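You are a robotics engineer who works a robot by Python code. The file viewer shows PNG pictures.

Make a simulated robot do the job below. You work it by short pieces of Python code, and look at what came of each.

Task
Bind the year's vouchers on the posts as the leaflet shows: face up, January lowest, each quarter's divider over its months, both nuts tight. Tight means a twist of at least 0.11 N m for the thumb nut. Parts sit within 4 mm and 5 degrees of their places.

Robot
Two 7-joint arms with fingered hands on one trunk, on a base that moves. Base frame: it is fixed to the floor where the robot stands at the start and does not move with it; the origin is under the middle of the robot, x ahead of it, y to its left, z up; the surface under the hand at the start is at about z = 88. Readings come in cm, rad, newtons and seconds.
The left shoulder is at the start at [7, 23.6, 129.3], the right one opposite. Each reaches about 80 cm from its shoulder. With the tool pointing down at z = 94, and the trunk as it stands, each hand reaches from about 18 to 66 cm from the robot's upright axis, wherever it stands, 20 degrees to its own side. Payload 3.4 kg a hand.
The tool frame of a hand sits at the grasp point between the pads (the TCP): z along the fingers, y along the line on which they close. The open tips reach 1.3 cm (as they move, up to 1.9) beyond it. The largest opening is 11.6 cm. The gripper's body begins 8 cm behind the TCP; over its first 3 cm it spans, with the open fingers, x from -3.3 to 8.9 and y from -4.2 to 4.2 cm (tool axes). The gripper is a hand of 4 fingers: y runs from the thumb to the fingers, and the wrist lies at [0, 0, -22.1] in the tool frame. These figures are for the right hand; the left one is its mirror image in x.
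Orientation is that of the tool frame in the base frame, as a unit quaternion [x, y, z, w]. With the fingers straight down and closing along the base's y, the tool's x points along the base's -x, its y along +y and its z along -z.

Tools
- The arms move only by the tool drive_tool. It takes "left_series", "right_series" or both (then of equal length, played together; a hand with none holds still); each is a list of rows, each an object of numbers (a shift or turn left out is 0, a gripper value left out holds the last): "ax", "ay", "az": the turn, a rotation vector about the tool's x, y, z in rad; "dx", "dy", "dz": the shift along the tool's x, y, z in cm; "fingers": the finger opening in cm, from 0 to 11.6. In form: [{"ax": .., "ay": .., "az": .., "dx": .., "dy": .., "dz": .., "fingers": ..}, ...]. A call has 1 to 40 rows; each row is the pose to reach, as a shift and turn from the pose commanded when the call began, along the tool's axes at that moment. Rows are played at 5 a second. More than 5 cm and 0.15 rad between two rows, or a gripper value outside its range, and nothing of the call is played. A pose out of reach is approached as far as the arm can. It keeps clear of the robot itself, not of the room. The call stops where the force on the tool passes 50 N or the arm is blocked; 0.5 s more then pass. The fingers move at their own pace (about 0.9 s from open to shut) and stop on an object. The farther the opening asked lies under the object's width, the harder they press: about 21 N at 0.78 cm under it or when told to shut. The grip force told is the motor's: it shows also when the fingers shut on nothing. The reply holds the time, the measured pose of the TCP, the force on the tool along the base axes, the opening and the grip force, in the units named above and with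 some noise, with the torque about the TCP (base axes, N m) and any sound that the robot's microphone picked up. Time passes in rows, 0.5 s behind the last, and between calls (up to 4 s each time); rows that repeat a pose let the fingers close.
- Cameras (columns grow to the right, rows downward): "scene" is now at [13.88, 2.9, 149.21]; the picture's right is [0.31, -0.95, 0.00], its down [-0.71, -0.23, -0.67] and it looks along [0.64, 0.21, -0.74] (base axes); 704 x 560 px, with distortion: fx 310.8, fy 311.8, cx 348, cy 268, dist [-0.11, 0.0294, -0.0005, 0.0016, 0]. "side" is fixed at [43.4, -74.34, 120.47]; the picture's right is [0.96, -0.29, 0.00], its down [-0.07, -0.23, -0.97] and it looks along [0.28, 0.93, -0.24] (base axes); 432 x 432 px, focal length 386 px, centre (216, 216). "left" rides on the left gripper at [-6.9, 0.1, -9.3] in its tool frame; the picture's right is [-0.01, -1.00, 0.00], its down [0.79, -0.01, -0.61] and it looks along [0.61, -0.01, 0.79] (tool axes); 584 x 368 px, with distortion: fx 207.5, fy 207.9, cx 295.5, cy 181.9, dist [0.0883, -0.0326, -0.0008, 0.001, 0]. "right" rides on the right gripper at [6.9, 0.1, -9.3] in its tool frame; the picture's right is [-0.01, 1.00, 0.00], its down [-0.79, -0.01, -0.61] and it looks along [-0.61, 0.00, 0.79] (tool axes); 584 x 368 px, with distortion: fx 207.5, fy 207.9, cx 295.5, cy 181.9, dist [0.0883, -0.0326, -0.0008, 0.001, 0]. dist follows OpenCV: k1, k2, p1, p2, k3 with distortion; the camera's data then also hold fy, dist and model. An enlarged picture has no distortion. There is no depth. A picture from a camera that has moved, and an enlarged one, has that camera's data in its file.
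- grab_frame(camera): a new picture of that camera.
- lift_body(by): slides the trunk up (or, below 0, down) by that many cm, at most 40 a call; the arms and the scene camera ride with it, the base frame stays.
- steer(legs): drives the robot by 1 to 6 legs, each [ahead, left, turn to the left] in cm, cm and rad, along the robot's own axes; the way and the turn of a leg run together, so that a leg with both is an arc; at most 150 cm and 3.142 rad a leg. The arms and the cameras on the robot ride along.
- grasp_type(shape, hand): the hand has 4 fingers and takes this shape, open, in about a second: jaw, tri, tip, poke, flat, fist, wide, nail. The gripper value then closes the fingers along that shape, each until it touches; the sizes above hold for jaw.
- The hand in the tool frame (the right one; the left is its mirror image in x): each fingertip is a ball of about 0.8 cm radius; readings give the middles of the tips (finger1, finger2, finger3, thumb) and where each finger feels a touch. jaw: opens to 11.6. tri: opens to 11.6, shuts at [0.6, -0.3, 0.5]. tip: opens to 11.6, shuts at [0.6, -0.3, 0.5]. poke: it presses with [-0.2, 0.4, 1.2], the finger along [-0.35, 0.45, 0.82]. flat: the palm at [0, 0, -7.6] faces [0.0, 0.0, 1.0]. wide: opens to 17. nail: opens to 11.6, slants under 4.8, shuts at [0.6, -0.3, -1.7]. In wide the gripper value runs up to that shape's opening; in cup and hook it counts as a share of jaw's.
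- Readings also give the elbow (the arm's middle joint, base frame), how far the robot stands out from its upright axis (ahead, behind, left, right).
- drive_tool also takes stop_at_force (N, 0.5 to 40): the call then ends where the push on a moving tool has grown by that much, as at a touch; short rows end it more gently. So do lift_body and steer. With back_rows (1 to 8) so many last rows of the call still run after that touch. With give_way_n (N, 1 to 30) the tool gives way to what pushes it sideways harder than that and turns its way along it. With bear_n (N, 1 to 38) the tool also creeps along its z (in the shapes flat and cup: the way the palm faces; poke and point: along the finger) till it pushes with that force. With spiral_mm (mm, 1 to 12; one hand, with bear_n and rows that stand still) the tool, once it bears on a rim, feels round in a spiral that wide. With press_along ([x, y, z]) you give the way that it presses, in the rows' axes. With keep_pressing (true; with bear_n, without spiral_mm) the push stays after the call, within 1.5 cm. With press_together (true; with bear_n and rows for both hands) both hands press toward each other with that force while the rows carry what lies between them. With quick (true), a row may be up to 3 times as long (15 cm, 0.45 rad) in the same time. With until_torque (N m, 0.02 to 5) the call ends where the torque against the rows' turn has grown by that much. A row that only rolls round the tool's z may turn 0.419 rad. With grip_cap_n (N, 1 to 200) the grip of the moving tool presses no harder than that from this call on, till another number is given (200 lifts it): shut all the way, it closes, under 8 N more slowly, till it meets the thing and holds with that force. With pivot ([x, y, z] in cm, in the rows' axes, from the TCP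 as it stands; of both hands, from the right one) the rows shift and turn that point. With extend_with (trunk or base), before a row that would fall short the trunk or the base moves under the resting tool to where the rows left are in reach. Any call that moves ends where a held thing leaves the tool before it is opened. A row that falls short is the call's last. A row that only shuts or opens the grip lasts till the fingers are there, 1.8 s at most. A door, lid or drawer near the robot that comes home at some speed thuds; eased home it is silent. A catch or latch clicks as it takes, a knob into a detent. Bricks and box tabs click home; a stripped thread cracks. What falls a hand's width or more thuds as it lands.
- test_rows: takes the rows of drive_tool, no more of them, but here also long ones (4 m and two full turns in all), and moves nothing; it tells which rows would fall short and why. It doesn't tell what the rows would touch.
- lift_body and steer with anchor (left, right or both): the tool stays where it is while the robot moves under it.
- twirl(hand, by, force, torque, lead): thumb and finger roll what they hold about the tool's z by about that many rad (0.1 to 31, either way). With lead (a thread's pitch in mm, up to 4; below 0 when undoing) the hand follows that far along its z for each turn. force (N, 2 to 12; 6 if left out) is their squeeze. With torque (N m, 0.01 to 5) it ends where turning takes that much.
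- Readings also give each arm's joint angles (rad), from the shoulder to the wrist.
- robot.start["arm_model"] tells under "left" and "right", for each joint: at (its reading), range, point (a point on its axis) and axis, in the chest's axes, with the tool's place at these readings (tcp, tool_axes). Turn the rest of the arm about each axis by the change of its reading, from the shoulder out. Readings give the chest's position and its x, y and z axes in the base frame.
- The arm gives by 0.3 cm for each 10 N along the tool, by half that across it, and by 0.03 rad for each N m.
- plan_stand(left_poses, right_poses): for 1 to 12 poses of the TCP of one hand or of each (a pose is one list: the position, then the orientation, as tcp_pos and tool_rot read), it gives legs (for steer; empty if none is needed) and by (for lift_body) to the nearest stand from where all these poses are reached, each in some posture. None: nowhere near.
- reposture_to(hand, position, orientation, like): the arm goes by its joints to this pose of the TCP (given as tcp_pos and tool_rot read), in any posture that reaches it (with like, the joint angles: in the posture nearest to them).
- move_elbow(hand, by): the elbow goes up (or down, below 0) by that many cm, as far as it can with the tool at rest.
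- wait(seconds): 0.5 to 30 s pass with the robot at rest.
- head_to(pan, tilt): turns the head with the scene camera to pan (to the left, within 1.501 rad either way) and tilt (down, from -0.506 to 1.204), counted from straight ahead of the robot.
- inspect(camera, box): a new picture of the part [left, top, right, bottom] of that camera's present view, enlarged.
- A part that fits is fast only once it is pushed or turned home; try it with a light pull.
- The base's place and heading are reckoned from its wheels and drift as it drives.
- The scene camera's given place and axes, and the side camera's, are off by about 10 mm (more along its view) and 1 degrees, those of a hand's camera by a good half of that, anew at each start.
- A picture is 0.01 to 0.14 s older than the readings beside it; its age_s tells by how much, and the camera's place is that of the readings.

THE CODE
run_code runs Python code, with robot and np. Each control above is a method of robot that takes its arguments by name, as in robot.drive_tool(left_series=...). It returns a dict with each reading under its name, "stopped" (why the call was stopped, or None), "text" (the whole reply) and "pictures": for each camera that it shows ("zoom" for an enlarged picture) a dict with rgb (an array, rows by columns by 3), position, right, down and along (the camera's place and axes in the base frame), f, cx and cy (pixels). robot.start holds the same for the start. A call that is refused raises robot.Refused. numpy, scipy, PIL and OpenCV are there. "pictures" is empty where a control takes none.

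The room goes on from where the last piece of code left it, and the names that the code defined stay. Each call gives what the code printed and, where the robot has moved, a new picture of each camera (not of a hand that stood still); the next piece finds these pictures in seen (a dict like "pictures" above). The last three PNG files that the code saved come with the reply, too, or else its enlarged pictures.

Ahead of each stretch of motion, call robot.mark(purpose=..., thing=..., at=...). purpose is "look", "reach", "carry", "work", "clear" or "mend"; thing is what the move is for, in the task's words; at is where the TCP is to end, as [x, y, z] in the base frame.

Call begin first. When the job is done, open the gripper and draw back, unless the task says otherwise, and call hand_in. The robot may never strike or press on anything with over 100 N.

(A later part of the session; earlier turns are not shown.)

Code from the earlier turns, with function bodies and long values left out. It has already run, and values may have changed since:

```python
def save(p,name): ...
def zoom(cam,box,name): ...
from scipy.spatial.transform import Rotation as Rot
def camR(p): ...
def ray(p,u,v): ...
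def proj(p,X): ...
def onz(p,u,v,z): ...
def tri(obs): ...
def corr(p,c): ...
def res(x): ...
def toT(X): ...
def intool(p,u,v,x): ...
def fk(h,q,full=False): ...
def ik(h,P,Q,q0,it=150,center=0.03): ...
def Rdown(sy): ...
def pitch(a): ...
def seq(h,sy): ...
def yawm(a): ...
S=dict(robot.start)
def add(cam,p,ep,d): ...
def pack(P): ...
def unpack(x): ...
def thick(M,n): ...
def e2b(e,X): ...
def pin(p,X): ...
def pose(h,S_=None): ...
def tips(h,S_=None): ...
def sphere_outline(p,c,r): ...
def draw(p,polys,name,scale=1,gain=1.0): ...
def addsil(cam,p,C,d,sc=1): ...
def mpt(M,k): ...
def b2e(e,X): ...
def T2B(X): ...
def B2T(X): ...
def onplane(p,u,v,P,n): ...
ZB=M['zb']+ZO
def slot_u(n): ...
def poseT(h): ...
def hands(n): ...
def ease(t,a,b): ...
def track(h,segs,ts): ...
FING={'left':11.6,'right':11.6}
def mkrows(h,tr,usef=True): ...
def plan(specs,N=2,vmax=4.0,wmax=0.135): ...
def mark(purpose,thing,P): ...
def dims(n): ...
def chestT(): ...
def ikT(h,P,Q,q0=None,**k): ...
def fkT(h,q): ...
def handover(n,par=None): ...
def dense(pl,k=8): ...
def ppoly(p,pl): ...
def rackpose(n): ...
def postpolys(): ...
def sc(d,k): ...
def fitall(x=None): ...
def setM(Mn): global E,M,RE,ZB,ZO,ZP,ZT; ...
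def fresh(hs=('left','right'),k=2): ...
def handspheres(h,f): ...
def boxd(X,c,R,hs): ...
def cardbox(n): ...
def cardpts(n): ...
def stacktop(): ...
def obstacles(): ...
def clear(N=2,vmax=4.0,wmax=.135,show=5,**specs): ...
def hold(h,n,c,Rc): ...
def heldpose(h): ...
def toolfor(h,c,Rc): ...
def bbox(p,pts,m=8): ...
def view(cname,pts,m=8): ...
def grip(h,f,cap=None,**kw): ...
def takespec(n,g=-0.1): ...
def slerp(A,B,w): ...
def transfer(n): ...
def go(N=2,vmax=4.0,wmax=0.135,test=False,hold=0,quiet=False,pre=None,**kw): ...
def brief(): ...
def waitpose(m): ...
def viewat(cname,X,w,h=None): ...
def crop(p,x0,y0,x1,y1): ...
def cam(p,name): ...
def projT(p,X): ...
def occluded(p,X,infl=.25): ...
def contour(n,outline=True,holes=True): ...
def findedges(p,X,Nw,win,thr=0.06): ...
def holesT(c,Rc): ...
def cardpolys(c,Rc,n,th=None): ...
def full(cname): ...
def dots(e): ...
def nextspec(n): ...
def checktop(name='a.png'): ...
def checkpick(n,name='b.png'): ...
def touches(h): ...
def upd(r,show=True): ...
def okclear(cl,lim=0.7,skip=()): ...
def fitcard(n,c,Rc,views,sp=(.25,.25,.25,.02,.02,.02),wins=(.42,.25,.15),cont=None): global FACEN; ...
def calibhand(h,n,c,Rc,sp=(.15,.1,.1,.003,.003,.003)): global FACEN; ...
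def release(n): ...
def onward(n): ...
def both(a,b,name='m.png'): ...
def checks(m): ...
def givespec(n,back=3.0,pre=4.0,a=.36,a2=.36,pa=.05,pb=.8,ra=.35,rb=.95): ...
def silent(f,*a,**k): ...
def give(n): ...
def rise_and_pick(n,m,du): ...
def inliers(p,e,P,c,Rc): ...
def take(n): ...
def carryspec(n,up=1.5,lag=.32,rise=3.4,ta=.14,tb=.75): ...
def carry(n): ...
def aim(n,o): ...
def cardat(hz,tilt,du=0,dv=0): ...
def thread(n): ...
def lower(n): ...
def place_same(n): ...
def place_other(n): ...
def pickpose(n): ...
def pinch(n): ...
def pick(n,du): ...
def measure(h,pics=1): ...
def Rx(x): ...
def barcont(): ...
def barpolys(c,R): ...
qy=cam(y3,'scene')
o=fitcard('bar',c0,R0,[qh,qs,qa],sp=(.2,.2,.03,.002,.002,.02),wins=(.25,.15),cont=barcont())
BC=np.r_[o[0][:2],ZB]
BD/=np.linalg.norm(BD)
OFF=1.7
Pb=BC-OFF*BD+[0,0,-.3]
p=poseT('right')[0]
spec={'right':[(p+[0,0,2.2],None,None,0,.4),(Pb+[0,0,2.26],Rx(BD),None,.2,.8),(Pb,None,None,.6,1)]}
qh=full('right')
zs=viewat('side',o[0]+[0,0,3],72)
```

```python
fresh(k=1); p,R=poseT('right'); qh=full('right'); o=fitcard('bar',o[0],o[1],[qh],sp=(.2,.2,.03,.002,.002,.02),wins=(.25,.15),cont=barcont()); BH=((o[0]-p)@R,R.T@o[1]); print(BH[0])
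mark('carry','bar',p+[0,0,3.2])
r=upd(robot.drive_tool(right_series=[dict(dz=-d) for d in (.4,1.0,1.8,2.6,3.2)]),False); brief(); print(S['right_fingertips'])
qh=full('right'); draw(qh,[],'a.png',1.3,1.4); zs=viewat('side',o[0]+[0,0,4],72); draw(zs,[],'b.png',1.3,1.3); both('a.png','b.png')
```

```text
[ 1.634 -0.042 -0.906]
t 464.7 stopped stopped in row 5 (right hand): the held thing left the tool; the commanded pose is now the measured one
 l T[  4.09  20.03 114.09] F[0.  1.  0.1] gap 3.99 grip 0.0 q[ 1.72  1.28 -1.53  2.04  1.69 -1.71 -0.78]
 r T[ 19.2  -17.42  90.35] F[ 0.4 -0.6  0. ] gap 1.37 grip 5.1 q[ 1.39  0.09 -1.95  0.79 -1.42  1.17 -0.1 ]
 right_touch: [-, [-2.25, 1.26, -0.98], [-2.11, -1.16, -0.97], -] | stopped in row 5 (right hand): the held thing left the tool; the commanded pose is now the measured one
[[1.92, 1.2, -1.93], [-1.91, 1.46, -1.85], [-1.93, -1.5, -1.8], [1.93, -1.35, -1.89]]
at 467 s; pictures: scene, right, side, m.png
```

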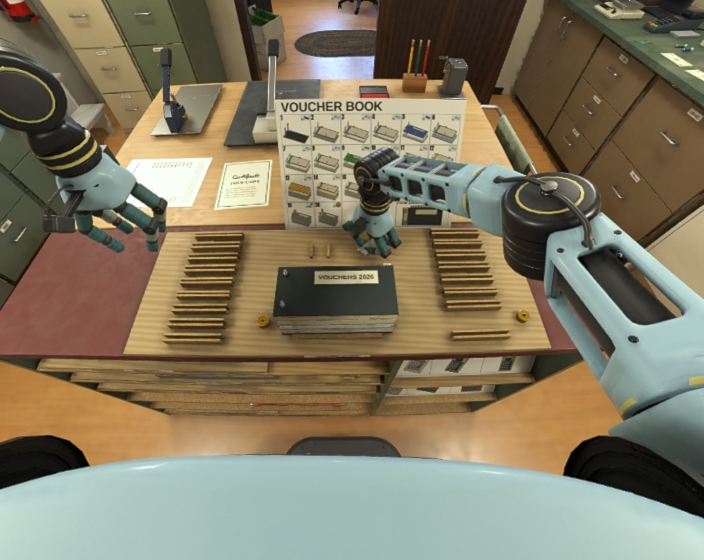

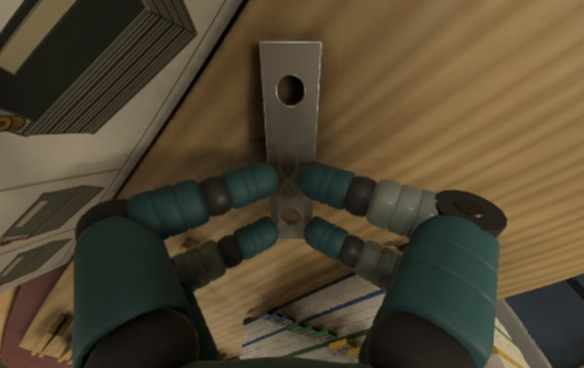

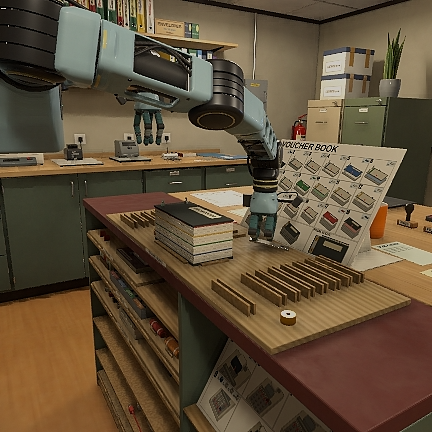

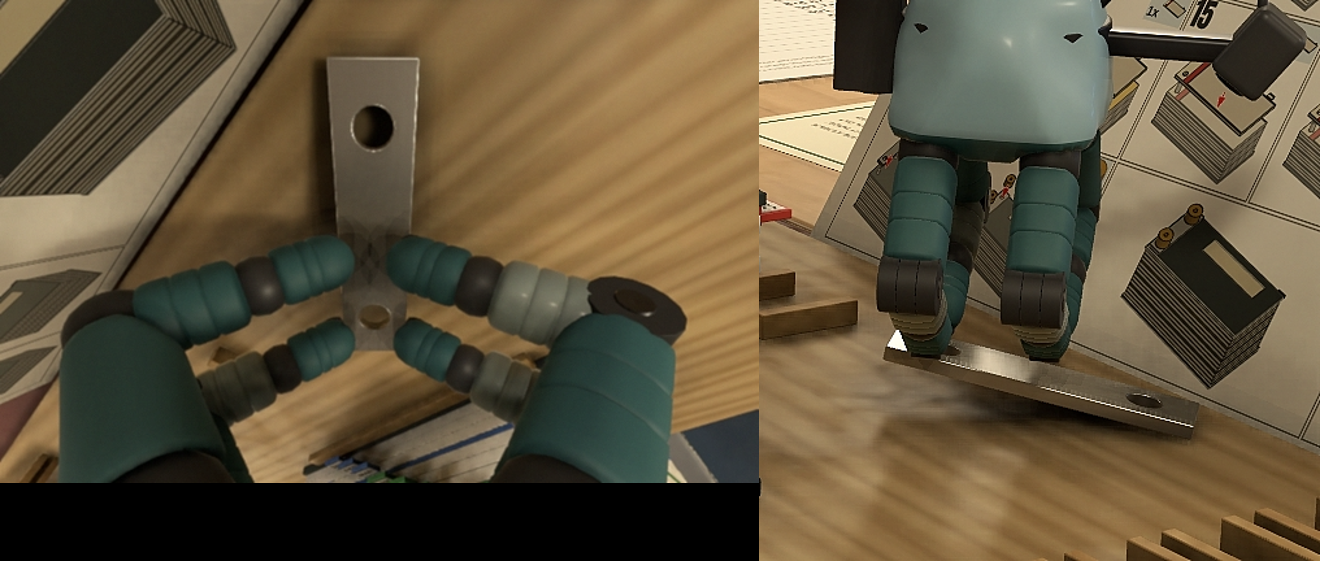

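```python
fresh(k=1); p,R=poseT('right'); print(p)
R0=yawm(np.arctan2(BD[1],BD[0]))@Rot.from_rotvec([0,.2,0]).as_matrix(); c0=np.r_[o[0][:2]-.1*BD[:2],ZB+.2+1.0]
qh=full('right'); qs=viewat('side',c0,72); ob=fitcard('bar',c0,R0,[qh,qs],sp=(.3,.2,.3,.02,.05,.03),wins=(.4,.25,.15),cont=barcont()); print(ob[0],ob[2],ob[3],ob[4],ob[1][:,0])
qs2=viewat('side',[19,-7,ZB+1],72); qa=viewat('scene',[19,-8,ZB+1],117)
draw(qs2,[(ppoly(qs2,x),'red') for x in barpolys(ob[0],ob[1])],'a.png',2,1.6); draw(qa,[(ppoly(qa,x),'red') for x in barpolys(ob[0],ob[1])],'b.png',1.3,1.3)
for uv in ((330,149),(341,149)): print('foot',B2T(onz(qy,*uv,ZB)))
for hh in (.6,.8,1.0): print(hh,[B2T(onz(qy,*uv,ZB+hh))[:2] for uv in ((330,141),(341,141),(331,85),(342,85))])
```

```text
[ 19.443 -17.256  90.15 ]
[ 20.6   -18.457  90.209] [ 0.258  0.119 -0.146 -0.004 -0.03   0.001] [87, 57] 0.030823743332550155 [ 0.709 -0.685 -0.169]
foot [16.829 -7.165 89.204]
foot [16.819 -7.774 89.204]
0.6 [array([16.94 , -7.194]), array([16.931, -7.799]), array([20.857, -7.176]), array([20.847, -7.799])]
0.8 [array([16.795, -7.208]), array([16.785, -7.811]), array([20.698, -7.189]), array([20.689, -7.81 ])]
1.0 [array([16.649, -7.221]), array([16.64 , -7.822]), array([20.539, -7.203]), array([20.53 , -7.822])]
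at 474 s; pictures: a.png, b.png
```

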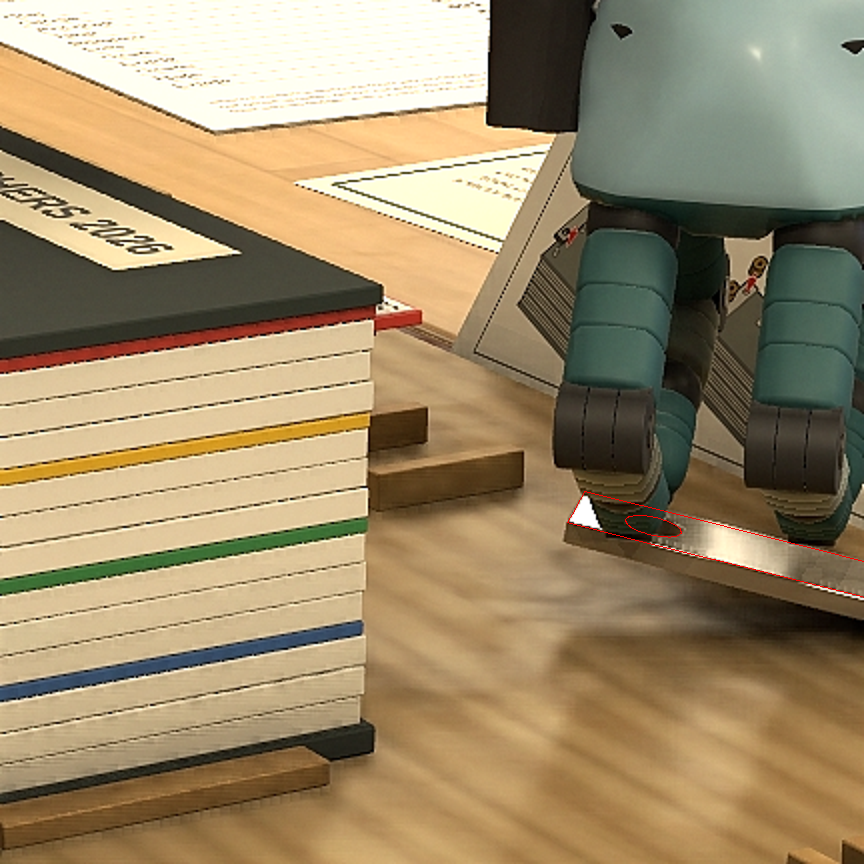

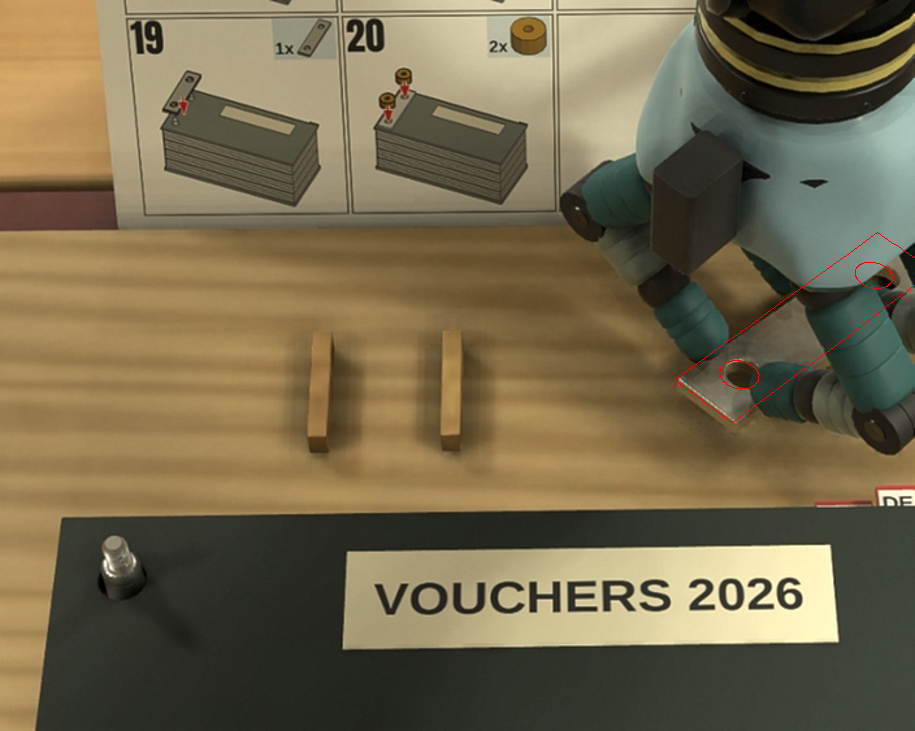

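```python
fresh(k=1); p,R=poseT('right'); G0=p+R@np.array([-2.15,0,0]); a0=np.arctan2(R[1,0],R[0,0]); G1=np.array([18.5,-7.35,G0[2]]); a1=np.radians(-86)
def dragtr():
    tr=[]
    for t in np.linspace(0,1,11)[1:]:
        w=ease(t,0,.9); a=a0+(a1-a0)*w; Q=Rx([np.cos(a),np.sin(a),0]); G=G0+(G1-G0)*w-[0,0,.55*ease(t,.7,1)]-np.array([1.0,0,0])*np.sin(np.pi*w)*.8; tr.append((G+2.15*Q[:,0],Q,0))
    return tr
tr=dragtr(); print(robot.test_rows(right_series=mkrows('right',tr,False))['text']); print(tr[-1][0])
print(ikT('right',tr[-1][0],tr[-1][1],np.array(S['right_joint angles'])))
```

```text
every row is in reach
right fingertips at the last pose, as now bent (base frame): [[77.5, 15.7, 91.8], [76.0, 19.2, 91.6], [78.9, 20.2, 91.6], [79.9, 16.5, 91.7]]
[18.65  -9.495 89.608]
(array([ 1.216, -0.319, -1.585,  0.222, -1.746,  1.265,  0.487]), np.float64(0.11113768230885375), array([ 30.163, -12.441,  -8.665]), np.float64(0.08246278399564833))
at 478 s; pictures: scene, side
```

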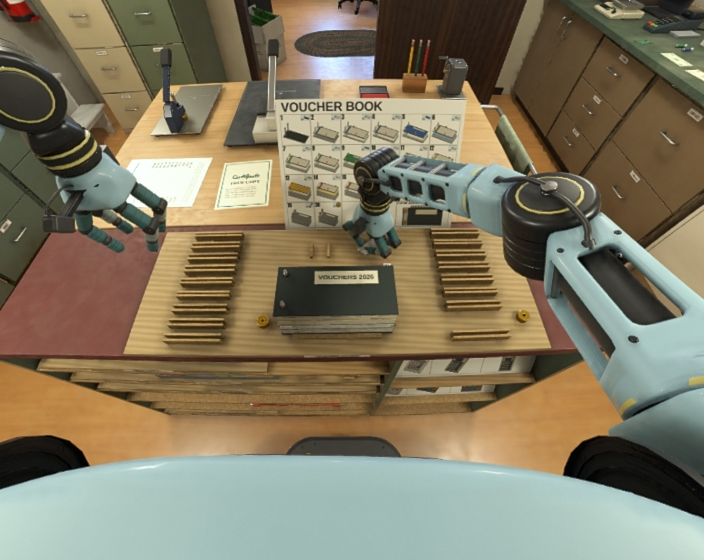

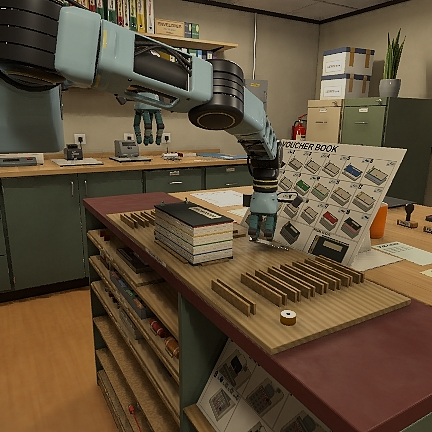

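```python
fresh(k=1); p,R=poseT('right'); G0=p+R@np.array([-2.15,0,0]); a0=np.arctan2(R[1,0],R[0,0]); G1=np.array([18.3,-7.45,G0[2]]); tr=dragtr()
mark('mend','bar',tr[-1][0])
r=upd(robot.drive_tool(right_series=mkrows('right',tr,False)),False); brief(); print(S['right_fingertips'],S['chest position'])
qh=full('right'); draw(qh,[],'a.png',1.3,1.4); zs=viewat('side',[19,-11,92],72); draw(zs,[],'b.png',1.3,1.3); both('a.png','b.png')
```

```text
t 483.8 stopped None
 l T[  4.1   20.02 114.09] F[0.  0.5 0.8] gap 3.99 grip 0.1 q[ 1.72  1.27 -1.53  2.04  1.69 -1.71 -0.78]
 r T[18.24 -9.92 89.72] F[ 0.5 -0.  -1.5] gap 1.37 grip 4.7 q[ 1.32 -0.18 -1.95  0.52 -1.4   1.19  0.63]
 right_touch: [-, [-2.23, 1.21, -0.95], [-2.04, -1.14, -1.02], -]
[[1.92, 1.2, -1.93], [-1.91, 1.46, -1.85], [-1.93, -1.5, -1.8], [1.93, -1.35, -1.89]] [23.86, 4.87, 130.12]
at 486 s; pictures: scene, right, side, m.png
```

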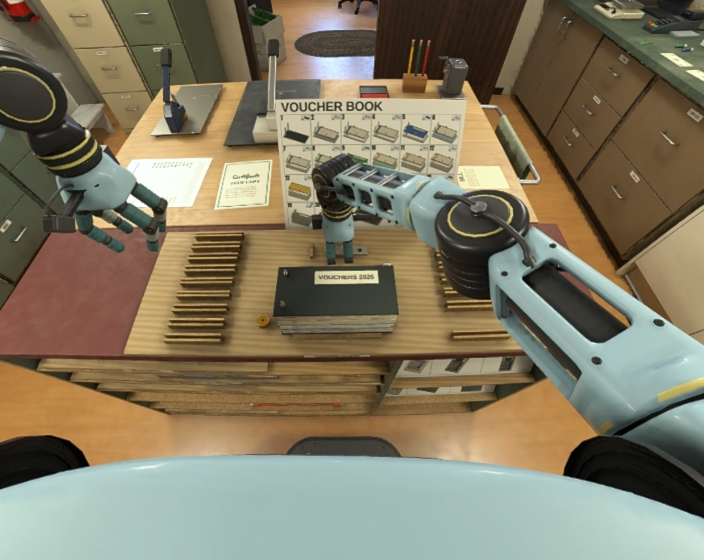

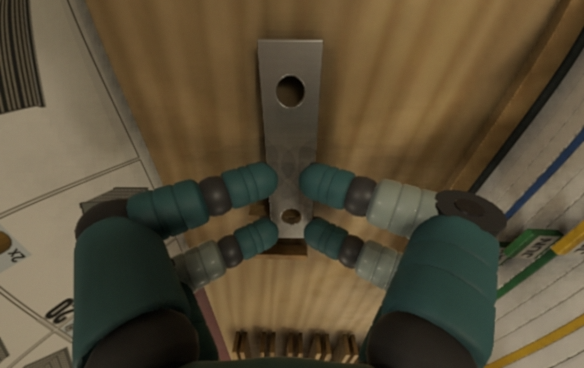

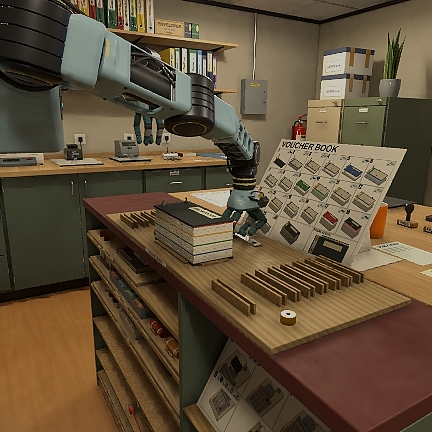

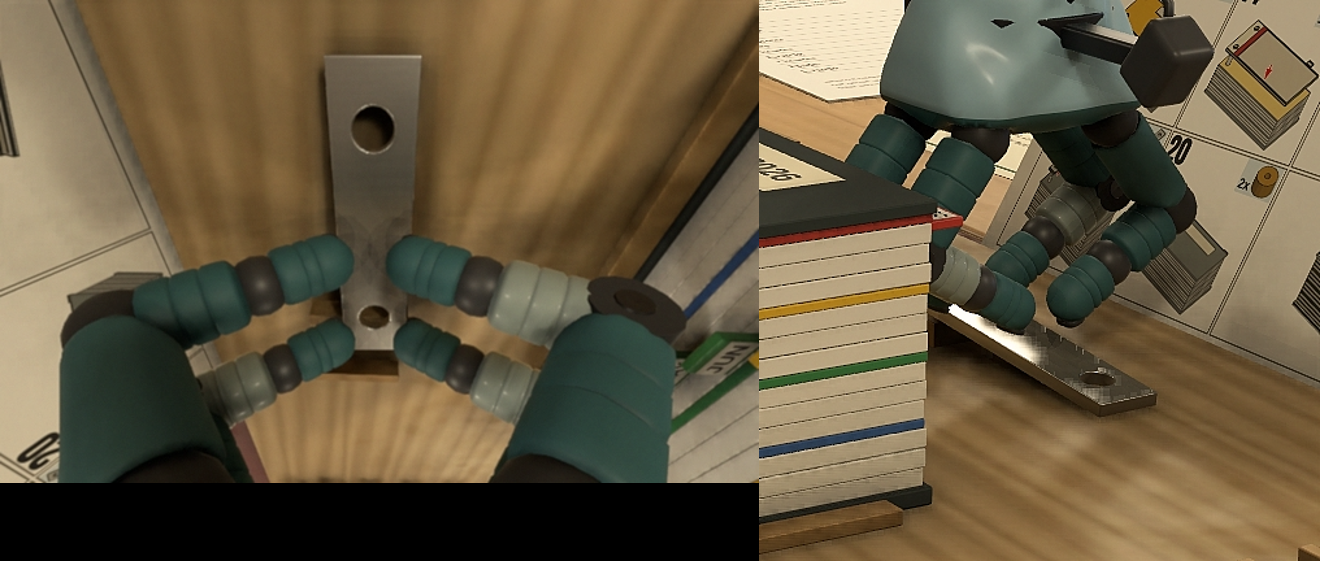

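```python
r=upd(robot.drive_tool(right_series=[dict(dz=.12),dict(dz=.12,fingers=3.2)]),False); FING['right']=3.2; brief(); print(S['right_fingertips'])
fresh(k=1); p,R=poseT('right'); a=np.arctan2(R[1,0],R[0,0]); R0=yawm(a)@Rot.from_rotvec([0,.092,0]).as_matrix(); c0=np.r_[(p+1.6*R[:,0])[:2],ZB+.2+.46]
qh=full('right'); qs=viewat('side',c0,72); ob=fitcard('bar',c0,R0,[qh,qs],sp=(.3,.2,.1,.01,.01,.03),wins=(.4,.25,.15),cont=barcont()); print(ob[0],ob[2],ob[3],ob[4],ob[1][:,0])
draw(qh,[(ppoly(qh,x),'red') for x in barpolys(ob[0],ob[1])],'a.png',1.3,1.4); draw(qs,[(ppoly(qs,x),'red') for x in barpolys(ob[0],ob[1])],'b.png',1.3,1.5); both('a.png','b.png')
```

```text
t 489.2 stopped None
 l T[  4.09  20.02 114.09] F[ 0.7  0.1 -0.5] gap 3.99 grip 0.0 q[ 1.72  1.27 -1.53  2.04  1.69 -1.71 -0.78]
 r T[18.35 -9.87 89.73] F[-0.3  0.6  0.7] gap 3.13 grip 0.0 q[ 1.32 -0.19 -1.95  0.5  -1.4   1.2   0.62]
[[1.94, 2.36, -1.71], [-1.9, 2.32, -1.67], [-1.91, -2.38, -1.76], [1.86, -2.42, -1.67]]
[ 18.514 -11.282  89.891] [ 0.014 -0.077  0.029  0.002  0.004 -0.006] [102, 58] 0.030841391782264128 [ 0.062 -0.993 -0.096]
at 489 s; pictures: scene, right, side, m.png
```

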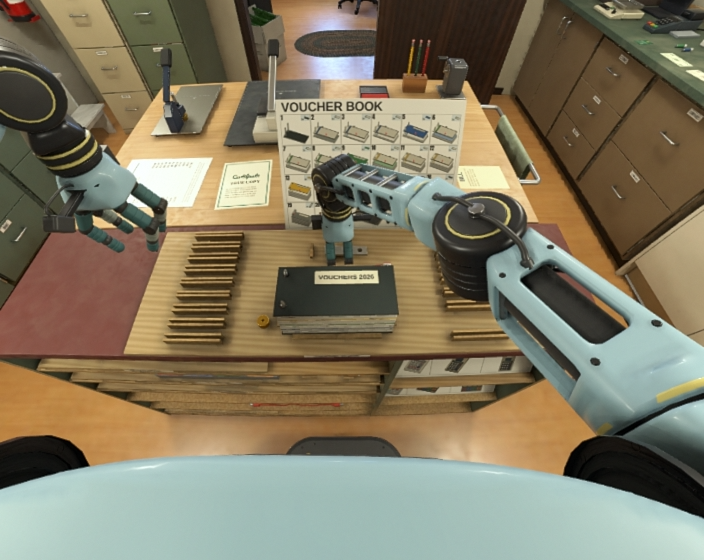

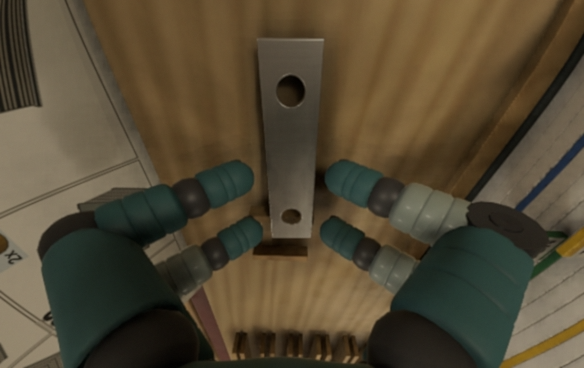

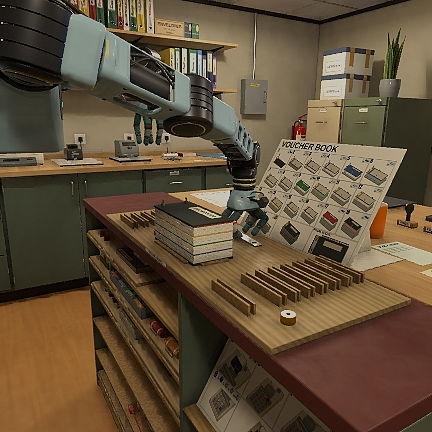

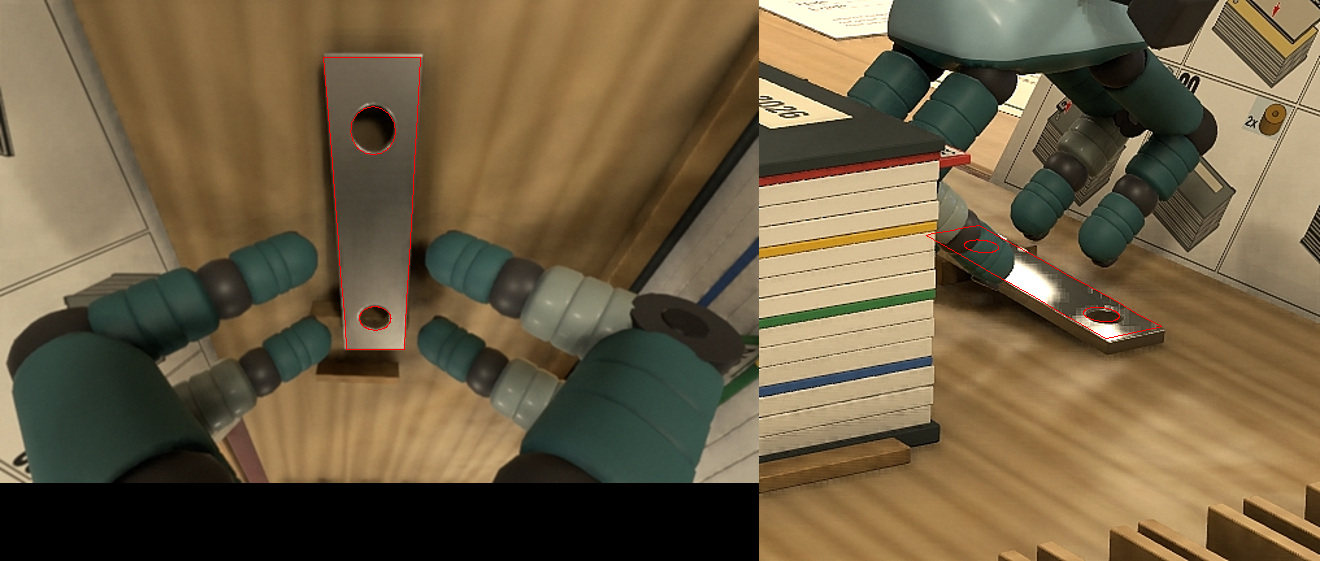

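```python
cb,Rb=ob[0],ob[1]; Q=np.stack([Rb[:,0],-Rb[:,1],-Rb[:,2]],1); P=cb-.15*Rb[:,0]+Q[:,2]*1.2; p=poseT('right')[0]
spec={'right':[(P-Q[:,2]*1.0,Q,None,0,.65),(P,None,None,.45,1)]}; mark('reach','bar',P)
if go(N=6,test=True,**spec):
    go(N=6,stop_at_force=4,**spec)
    r=upd(robot.drive_tool(right_series=[dict(dz=0)]*5,bear_n=2.5),False); brief()
qh=full('right'); draw(qh,[],'a.png',1.3,1.4); zs=viewat('side',cb+[0,0,2],72); draw(zs,[],'b.png',1.3,1.3); both('a.png','b.png')
```

```text
t 490.9 stopped None
 l T[  4.09  20.01 114.09] F[ 0.6 -0.8  0.2] gap 3.99 grip 0.1 q[ 1.72  1.27 -1.53  2.04  1.69 -1.71 -0.78]
 r T[ 18.22 -11.33  88.81] F[-1.4 -0.2  0.6] gap 3.19 grip 0.0 q[ 1.33 -0.03 -1.92  0.69 -1.39  1.1   0.63]
 rows 6 err {'right': (array([-0.28, -0.32,  0.1 ]), 0.007)}
t 492.1 stopped None
 l T[  4.06  20.01 114.1 ] F[-0.3  0.1 -0.7] gap 3.99 grip 0.2 q[ 1.72  1.27 -1.53  2.03  1.69 -1.71 -0.78]
 r T[ 18.14 -11.18  88.55] F[ 0.1 -0.2  2.3] gap 3.21 grip 0.2 q[ 1.32 -0.04 -1.92  0.68 -1.39  1.1   0.62]
 left_mean force: [-0.03, 0.04, -0.16] | right_mean force: [0.17, -0.01, 0.88] | right_touch: [[2.31, 2.27, -0.92], -, -, [2.32, -2.25, -0.82]]
at 492 s; pictures: scene, right, side, m.png
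```

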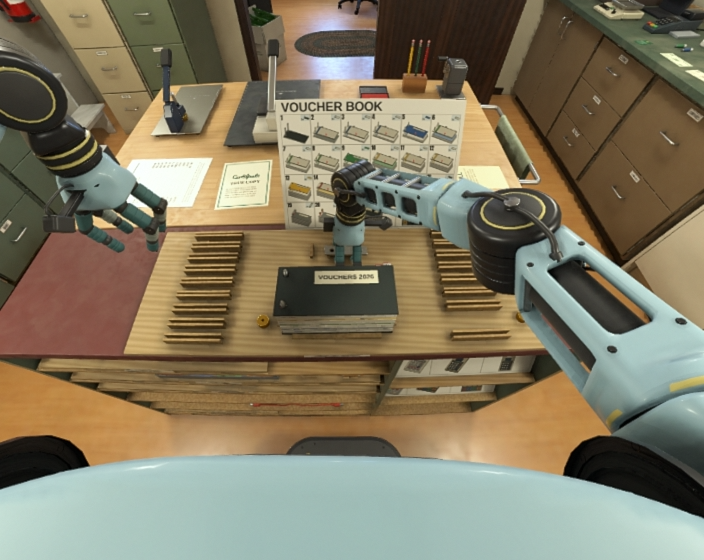

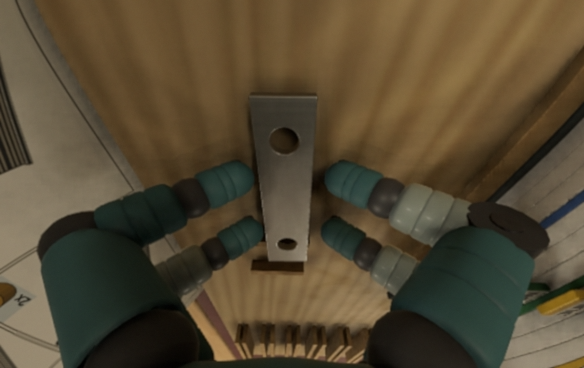

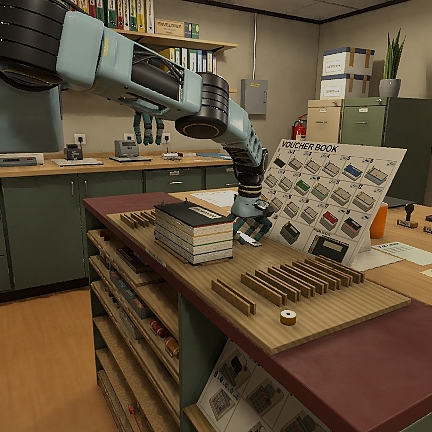

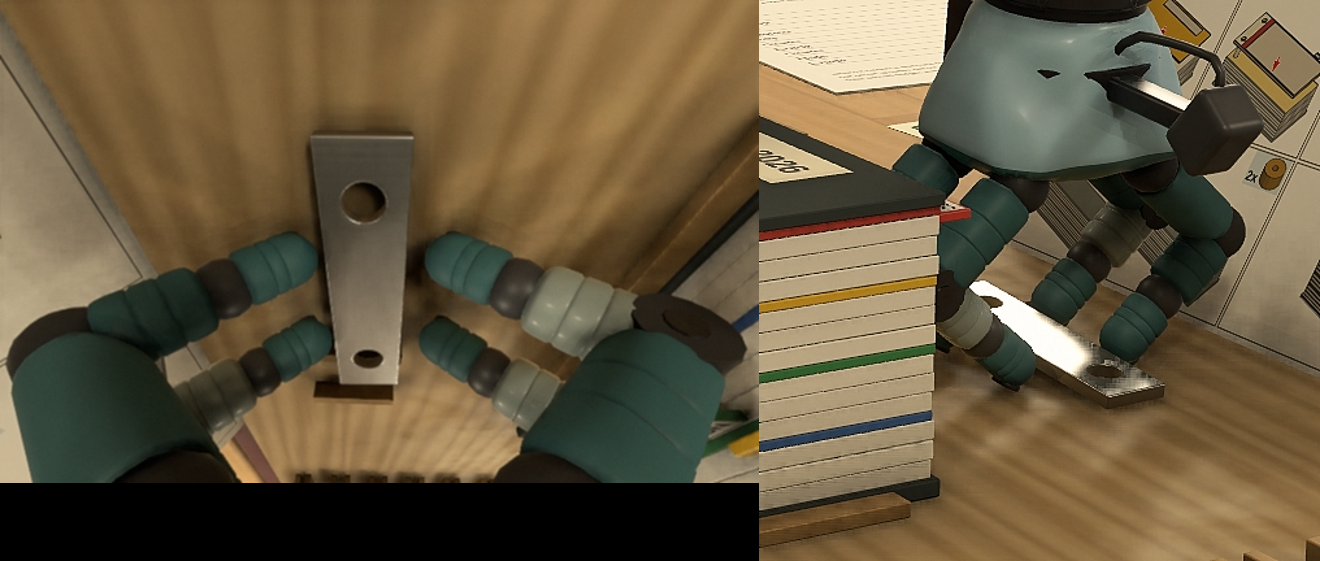

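```python
import inspect as _i
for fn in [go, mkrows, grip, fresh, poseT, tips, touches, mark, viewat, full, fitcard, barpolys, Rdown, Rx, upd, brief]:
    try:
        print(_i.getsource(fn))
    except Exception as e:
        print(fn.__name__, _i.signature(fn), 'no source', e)
```

```text
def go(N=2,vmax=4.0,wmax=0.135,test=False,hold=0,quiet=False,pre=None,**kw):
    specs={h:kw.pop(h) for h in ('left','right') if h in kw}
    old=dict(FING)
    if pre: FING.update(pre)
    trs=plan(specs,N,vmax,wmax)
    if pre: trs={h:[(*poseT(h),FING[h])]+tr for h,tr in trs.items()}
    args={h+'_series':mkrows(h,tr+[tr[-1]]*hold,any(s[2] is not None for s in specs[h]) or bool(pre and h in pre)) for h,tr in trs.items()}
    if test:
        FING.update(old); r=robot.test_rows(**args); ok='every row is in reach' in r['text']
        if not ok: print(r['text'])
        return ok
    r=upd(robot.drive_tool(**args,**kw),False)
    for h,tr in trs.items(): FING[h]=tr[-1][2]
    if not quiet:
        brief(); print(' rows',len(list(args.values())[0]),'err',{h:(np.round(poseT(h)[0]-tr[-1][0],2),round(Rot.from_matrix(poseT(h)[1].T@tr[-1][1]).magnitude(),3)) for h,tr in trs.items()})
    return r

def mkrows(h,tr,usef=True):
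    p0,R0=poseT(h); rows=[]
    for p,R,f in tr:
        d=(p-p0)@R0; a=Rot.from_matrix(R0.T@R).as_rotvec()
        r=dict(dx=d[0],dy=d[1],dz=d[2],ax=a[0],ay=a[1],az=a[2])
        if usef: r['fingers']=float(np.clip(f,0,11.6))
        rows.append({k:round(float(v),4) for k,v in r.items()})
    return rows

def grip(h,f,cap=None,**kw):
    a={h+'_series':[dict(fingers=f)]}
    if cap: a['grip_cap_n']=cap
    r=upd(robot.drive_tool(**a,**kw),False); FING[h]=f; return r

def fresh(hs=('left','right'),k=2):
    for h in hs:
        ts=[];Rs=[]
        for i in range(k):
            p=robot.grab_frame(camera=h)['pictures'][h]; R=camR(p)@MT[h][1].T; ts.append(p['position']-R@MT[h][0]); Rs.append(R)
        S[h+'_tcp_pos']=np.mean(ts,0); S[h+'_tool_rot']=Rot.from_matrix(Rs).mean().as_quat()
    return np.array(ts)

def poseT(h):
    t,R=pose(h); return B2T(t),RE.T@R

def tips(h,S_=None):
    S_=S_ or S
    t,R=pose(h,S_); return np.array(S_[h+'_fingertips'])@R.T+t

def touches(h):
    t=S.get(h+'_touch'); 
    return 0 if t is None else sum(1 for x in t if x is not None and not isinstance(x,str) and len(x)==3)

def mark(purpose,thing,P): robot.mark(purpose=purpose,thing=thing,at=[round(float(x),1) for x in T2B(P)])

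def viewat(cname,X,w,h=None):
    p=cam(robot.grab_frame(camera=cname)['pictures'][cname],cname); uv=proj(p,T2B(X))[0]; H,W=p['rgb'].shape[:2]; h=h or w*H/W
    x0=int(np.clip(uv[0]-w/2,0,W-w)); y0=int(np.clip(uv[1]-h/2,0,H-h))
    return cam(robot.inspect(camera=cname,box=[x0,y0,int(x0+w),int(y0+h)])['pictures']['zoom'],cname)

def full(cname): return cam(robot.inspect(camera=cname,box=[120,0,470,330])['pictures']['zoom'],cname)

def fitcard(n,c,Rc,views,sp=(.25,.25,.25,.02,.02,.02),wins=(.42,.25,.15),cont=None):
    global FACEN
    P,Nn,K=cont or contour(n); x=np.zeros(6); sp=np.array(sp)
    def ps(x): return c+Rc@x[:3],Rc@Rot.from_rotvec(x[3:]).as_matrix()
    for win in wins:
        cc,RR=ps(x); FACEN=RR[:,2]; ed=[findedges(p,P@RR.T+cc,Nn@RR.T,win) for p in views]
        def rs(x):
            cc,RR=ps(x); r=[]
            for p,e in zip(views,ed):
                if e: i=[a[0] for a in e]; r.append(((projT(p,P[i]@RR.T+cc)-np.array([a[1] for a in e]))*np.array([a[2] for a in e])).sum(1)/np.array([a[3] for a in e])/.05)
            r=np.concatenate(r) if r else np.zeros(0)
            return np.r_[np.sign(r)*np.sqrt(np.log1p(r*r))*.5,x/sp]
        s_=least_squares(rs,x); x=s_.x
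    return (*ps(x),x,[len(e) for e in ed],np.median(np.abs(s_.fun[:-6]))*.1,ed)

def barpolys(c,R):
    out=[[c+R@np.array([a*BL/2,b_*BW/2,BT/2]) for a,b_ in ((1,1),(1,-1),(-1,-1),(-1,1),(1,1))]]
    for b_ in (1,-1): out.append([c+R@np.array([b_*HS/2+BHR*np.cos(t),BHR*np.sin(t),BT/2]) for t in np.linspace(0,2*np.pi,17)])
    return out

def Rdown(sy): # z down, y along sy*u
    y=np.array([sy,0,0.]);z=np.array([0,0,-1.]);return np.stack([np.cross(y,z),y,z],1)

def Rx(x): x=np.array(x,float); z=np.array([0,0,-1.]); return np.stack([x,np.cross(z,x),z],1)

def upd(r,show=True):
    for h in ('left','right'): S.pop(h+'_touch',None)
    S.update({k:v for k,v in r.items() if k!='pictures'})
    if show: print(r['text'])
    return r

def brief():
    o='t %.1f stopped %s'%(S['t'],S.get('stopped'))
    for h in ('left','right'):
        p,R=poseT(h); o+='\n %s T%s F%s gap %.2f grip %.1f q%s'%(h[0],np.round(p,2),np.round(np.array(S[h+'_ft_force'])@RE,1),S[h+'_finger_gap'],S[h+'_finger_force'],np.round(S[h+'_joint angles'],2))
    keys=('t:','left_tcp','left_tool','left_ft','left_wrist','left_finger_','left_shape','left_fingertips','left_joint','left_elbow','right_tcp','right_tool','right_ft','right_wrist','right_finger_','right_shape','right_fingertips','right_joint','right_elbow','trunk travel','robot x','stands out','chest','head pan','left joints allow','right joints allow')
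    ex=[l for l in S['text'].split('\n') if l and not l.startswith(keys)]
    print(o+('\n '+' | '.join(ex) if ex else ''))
at 492 s; pictures: none, as the robot has not moved
```

```python
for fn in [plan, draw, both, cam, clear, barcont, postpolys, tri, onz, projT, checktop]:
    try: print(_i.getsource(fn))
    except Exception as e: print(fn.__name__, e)
fresh(k=2); print(poseT('right')); print(B2T(tips('right')))
ph=full('right'); ps=viewat('side',np.array([18.5,-11.3,90]),100); pc=viewat('scene',np.array([18.5,-11.3,90]),130)
draw(ph,barpolys(cb,Rb),'a.png'); draw(ps,barpolys(cb,Rb),'b.png'); draw(pc,barpolys(cb,Rb),'c.png')
```

```text
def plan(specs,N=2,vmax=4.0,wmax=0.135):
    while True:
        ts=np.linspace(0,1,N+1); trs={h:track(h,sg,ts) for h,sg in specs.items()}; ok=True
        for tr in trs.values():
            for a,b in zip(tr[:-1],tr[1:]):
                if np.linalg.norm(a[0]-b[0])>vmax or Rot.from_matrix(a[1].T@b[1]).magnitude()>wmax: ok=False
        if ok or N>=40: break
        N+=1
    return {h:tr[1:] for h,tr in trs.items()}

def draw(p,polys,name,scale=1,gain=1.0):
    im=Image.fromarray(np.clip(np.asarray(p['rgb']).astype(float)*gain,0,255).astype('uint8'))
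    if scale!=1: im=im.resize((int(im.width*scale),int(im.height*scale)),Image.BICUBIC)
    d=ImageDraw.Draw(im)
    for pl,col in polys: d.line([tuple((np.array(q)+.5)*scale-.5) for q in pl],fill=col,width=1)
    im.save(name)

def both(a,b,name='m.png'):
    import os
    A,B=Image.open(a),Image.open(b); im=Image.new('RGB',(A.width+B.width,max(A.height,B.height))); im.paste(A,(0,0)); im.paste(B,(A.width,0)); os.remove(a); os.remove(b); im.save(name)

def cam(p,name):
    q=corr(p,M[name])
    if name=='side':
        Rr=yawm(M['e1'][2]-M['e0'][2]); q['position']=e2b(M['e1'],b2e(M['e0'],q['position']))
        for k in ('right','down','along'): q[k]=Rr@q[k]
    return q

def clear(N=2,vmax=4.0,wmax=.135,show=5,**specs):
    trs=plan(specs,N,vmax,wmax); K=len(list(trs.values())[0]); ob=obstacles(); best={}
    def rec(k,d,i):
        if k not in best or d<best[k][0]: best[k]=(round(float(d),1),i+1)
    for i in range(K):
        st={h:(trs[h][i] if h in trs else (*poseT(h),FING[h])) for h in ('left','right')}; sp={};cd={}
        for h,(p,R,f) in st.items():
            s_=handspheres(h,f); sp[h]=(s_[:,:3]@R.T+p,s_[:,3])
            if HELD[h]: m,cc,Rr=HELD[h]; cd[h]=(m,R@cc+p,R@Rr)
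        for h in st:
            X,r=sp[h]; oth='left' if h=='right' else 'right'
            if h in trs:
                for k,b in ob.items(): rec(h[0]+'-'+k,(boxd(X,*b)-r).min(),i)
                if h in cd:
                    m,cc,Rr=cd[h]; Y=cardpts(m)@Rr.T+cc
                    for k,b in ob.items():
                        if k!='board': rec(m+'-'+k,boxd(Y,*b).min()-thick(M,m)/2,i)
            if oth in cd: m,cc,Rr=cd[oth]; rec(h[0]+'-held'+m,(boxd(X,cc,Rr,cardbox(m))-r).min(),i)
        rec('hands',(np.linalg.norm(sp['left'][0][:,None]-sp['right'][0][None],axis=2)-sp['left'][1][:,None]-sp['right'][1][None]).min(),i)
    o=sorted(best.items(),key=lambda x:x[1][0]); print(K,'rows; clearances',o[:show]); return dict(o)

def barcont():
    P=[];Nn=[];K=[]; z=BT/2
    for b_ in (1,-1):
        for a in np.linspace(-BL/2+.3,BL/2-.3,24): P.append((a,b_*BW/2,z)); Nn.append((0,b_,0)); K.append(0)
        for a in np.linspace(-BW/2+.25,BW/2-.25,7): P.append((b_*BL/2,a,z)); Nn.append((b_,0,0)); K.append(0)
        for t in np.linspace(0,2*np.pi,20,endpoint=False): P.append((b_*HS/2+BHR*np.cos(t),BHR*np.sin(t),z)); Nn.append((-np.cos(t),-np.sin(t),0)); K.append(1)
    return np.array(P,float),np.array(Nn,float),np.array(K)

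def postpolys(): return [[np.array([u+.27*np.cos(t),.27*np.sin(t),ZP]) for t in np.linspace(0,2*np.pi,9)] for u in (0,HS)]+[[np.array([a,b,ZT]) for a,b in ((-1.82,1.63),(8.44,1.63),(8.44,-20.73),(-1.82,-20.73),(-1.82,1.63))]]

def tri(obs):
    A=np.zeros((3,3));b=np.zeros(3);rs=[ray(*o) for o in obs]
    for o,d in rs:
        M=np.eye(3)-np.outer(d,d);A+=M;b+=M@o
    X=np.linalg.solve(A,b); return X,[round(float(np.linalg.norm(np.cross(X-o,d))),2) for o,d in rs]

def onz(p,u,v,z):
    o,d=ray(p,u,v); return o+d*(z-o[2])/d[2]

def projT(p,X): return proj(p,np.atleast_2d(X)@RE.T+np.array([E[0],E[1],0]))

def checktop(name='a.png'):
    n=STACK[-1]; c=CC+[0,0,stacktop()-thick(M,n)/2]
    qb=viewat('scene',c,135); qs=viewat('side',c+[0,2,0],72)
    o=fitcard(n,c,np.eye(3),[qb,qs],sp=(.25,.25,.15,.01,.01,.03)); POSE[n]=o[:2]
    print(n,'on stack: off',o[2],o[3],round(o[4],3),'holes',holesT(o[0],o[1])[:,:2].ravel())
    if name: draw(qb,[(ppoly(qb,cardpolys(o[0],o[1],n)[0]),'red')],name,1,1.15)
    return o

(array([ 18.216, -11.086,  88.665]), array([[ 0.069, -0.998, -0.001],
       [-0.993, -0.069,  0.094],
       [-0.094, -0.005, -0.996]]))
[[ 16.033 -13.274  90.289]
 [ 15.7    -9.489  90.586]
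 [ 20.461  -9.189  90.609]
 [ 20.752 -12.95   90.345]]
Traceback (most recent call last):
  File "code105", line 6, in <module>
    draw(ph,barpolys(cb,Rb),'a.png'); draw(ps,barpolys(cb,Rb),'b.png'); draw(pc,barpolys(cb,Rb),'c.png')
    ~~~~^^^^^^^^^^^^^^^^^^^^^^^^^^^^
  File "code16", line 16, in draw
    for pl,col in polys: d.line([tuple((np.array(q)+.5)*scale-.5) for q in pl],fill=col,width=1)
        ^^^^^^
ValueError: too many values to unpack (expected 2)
at 492 s; pictures: 1239_zoom.png, 1241_zoom.png, 1243_zoom.png
```

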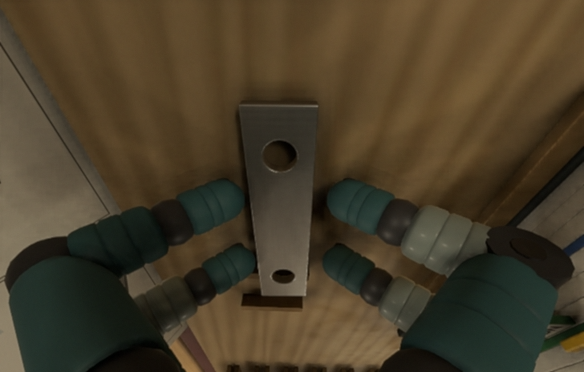

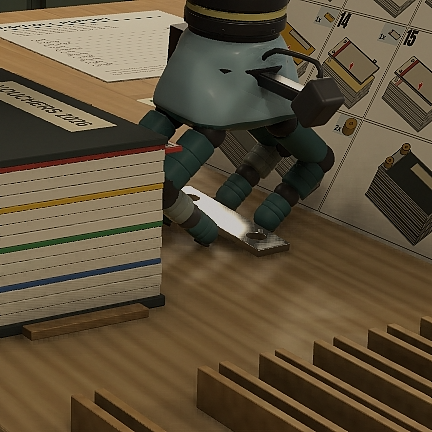

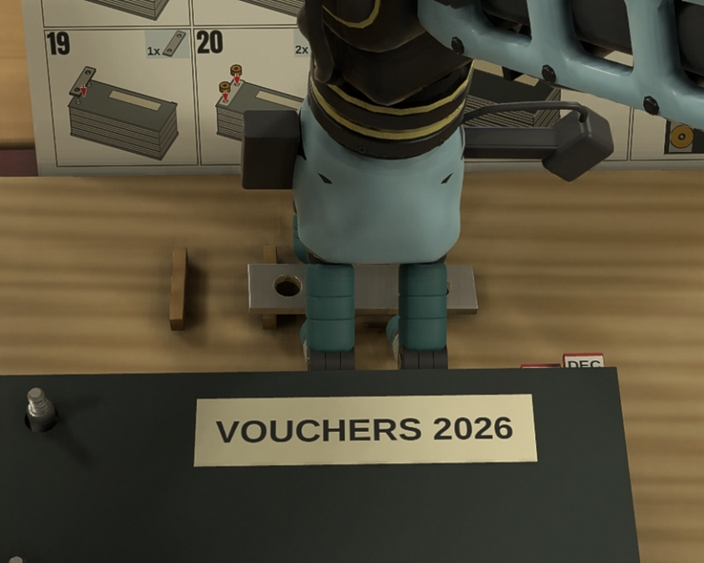

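```python
p,R=poseT('right')
mark('reach','bar',p+[.25,0,0])
rows=mkrows('right',[(p+[.12,0,0],R,2.9),(p+[.24,0,0],R,2.4),(p+[.24,0,0],R,0),(p+[.24,0,0],R,0),(p+[.24,0,0],R,0),(p+[.24,0,0],R,0)])
r=upd(robot.drive_tool(right_series=rows,grip_cap_n=9,bear_n=2),False); FING['right']=0; brief(); print(touches('right'),S.get('right_touch')); print(np.round(S['right_fingertips'],2))
ph=full('right'); ps=viewat('side',np.array([18.5,-11.3,90]),70)
```

```text
t 494.3 stopped None
 l T[  4.08  20.01 114.09] F[-0.9  0.4  0.5] gap 3.99 grip 0.1 q[ 1.72  1.27 -1.53  2.04  1.69 -1.71 -0.78]
 r T[ 18.48 -11.12  88.47] F[ 0.3 -0.3  2.9] gap 2.32 grip 9.2 q[ 1.31 -0.06 -1.91  0.64 -1.38  1.11  0.6 ]
 left_mean force: [-0.03, -0.23, -0.26] | right_mean force: [0.59, -0.43, 2.41] | right_touch: [[1.77, 1.08, -1.82], [-1.93, 1.2, -1.78], [-1.77, -1.15, -1.83], [1.91, -1.31, -1.85]]
4 [[1.77, 1.08, -1.82], [-1.93, 1.2, -1.78], [-1.77, -1.15, -1.83], [1.91, -1.31, -1.85]]
[[ 1.88  1.71 -2.06]
 [-1.88  1.79 -1.88]
 [-1.91 -1.7  -1.9 ]
 [ 1.9  -1.78 -1.88]]
at 494 s; pictures: scene, right, side, 1245_zoom.png, 1247_zoom.png
```

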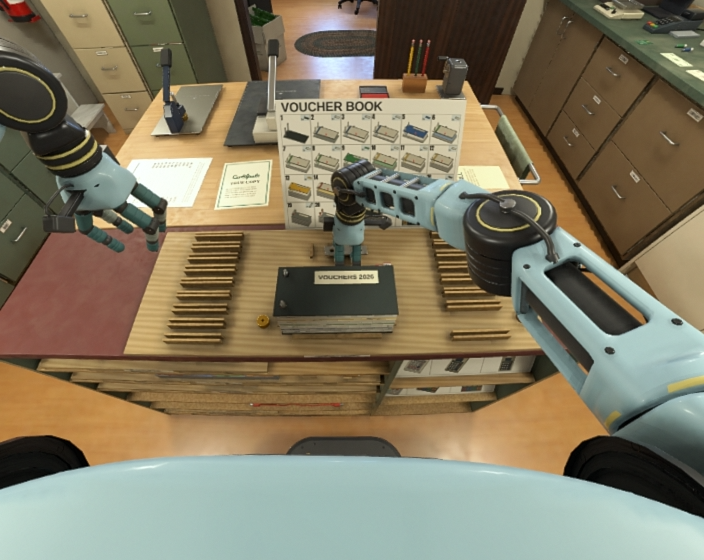

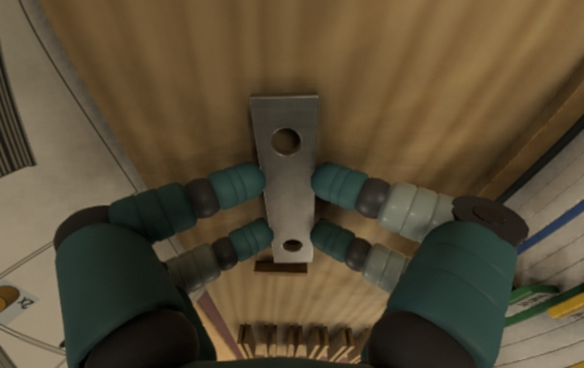

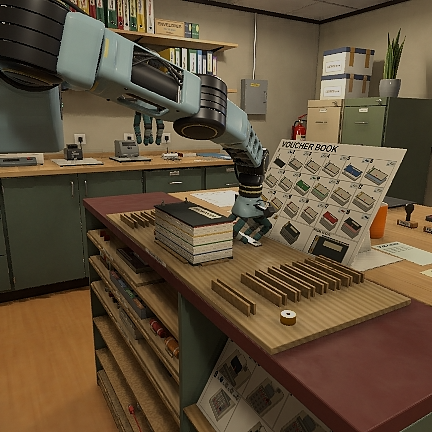

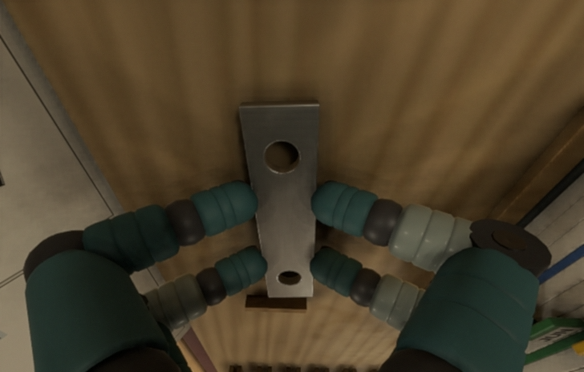

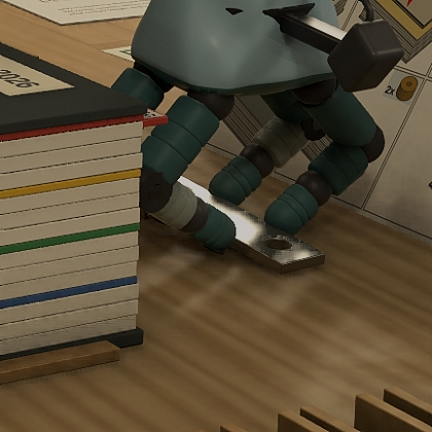

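```python
fresh(k=2); p,R=poseT('right')
mark('carry','bar',p+[0,0,3.6])
rows=mkrows('right',[(p+[0,0,z],R,0) for z in (.4,1.2,2.0,2.8,3.6)],False)
r=upd(robot.drive_tool(right_series=rows),False); brief(); print(np.round(S['right_fingertips'],2))
ph=full('right'); ps=viewat('side',np.array([18.5,-11.3,93]),70)
```

```text
t 495.4 stopped stopped in row 4 (right hand): the held thing left the tool; the commanded pose is now the measured one
 l T[  4.08  20.03 114.1 ] F[-0.6 -0.2  0.3] gap 3.99 grip 0.0 q[ 1.72  1.28 -1.53  2.04  1.69 -1.71 -0.78]
 r T[ 18.45 -11.19  89.36] F[ 0.2  0.3 -0.4] gap 1.32 grip 9.2 q[ 1.34 -0.03 -1.91  0.69 -1.39  1.12  0.62]
 stopped in row 4 (right hand): the held thing left the tool; the commanded pose is now the measured one
[[ 1.88  1.05 -2.06]
 [-1.85  1.16 -2.1 ]
 [-1.85 -0.94 -2.11]
 [ 1.93 -1.3  -1.98]]
at 496 s; pictures: scene, right, side, 1254_zoom.png, 1256_zoom.png
```

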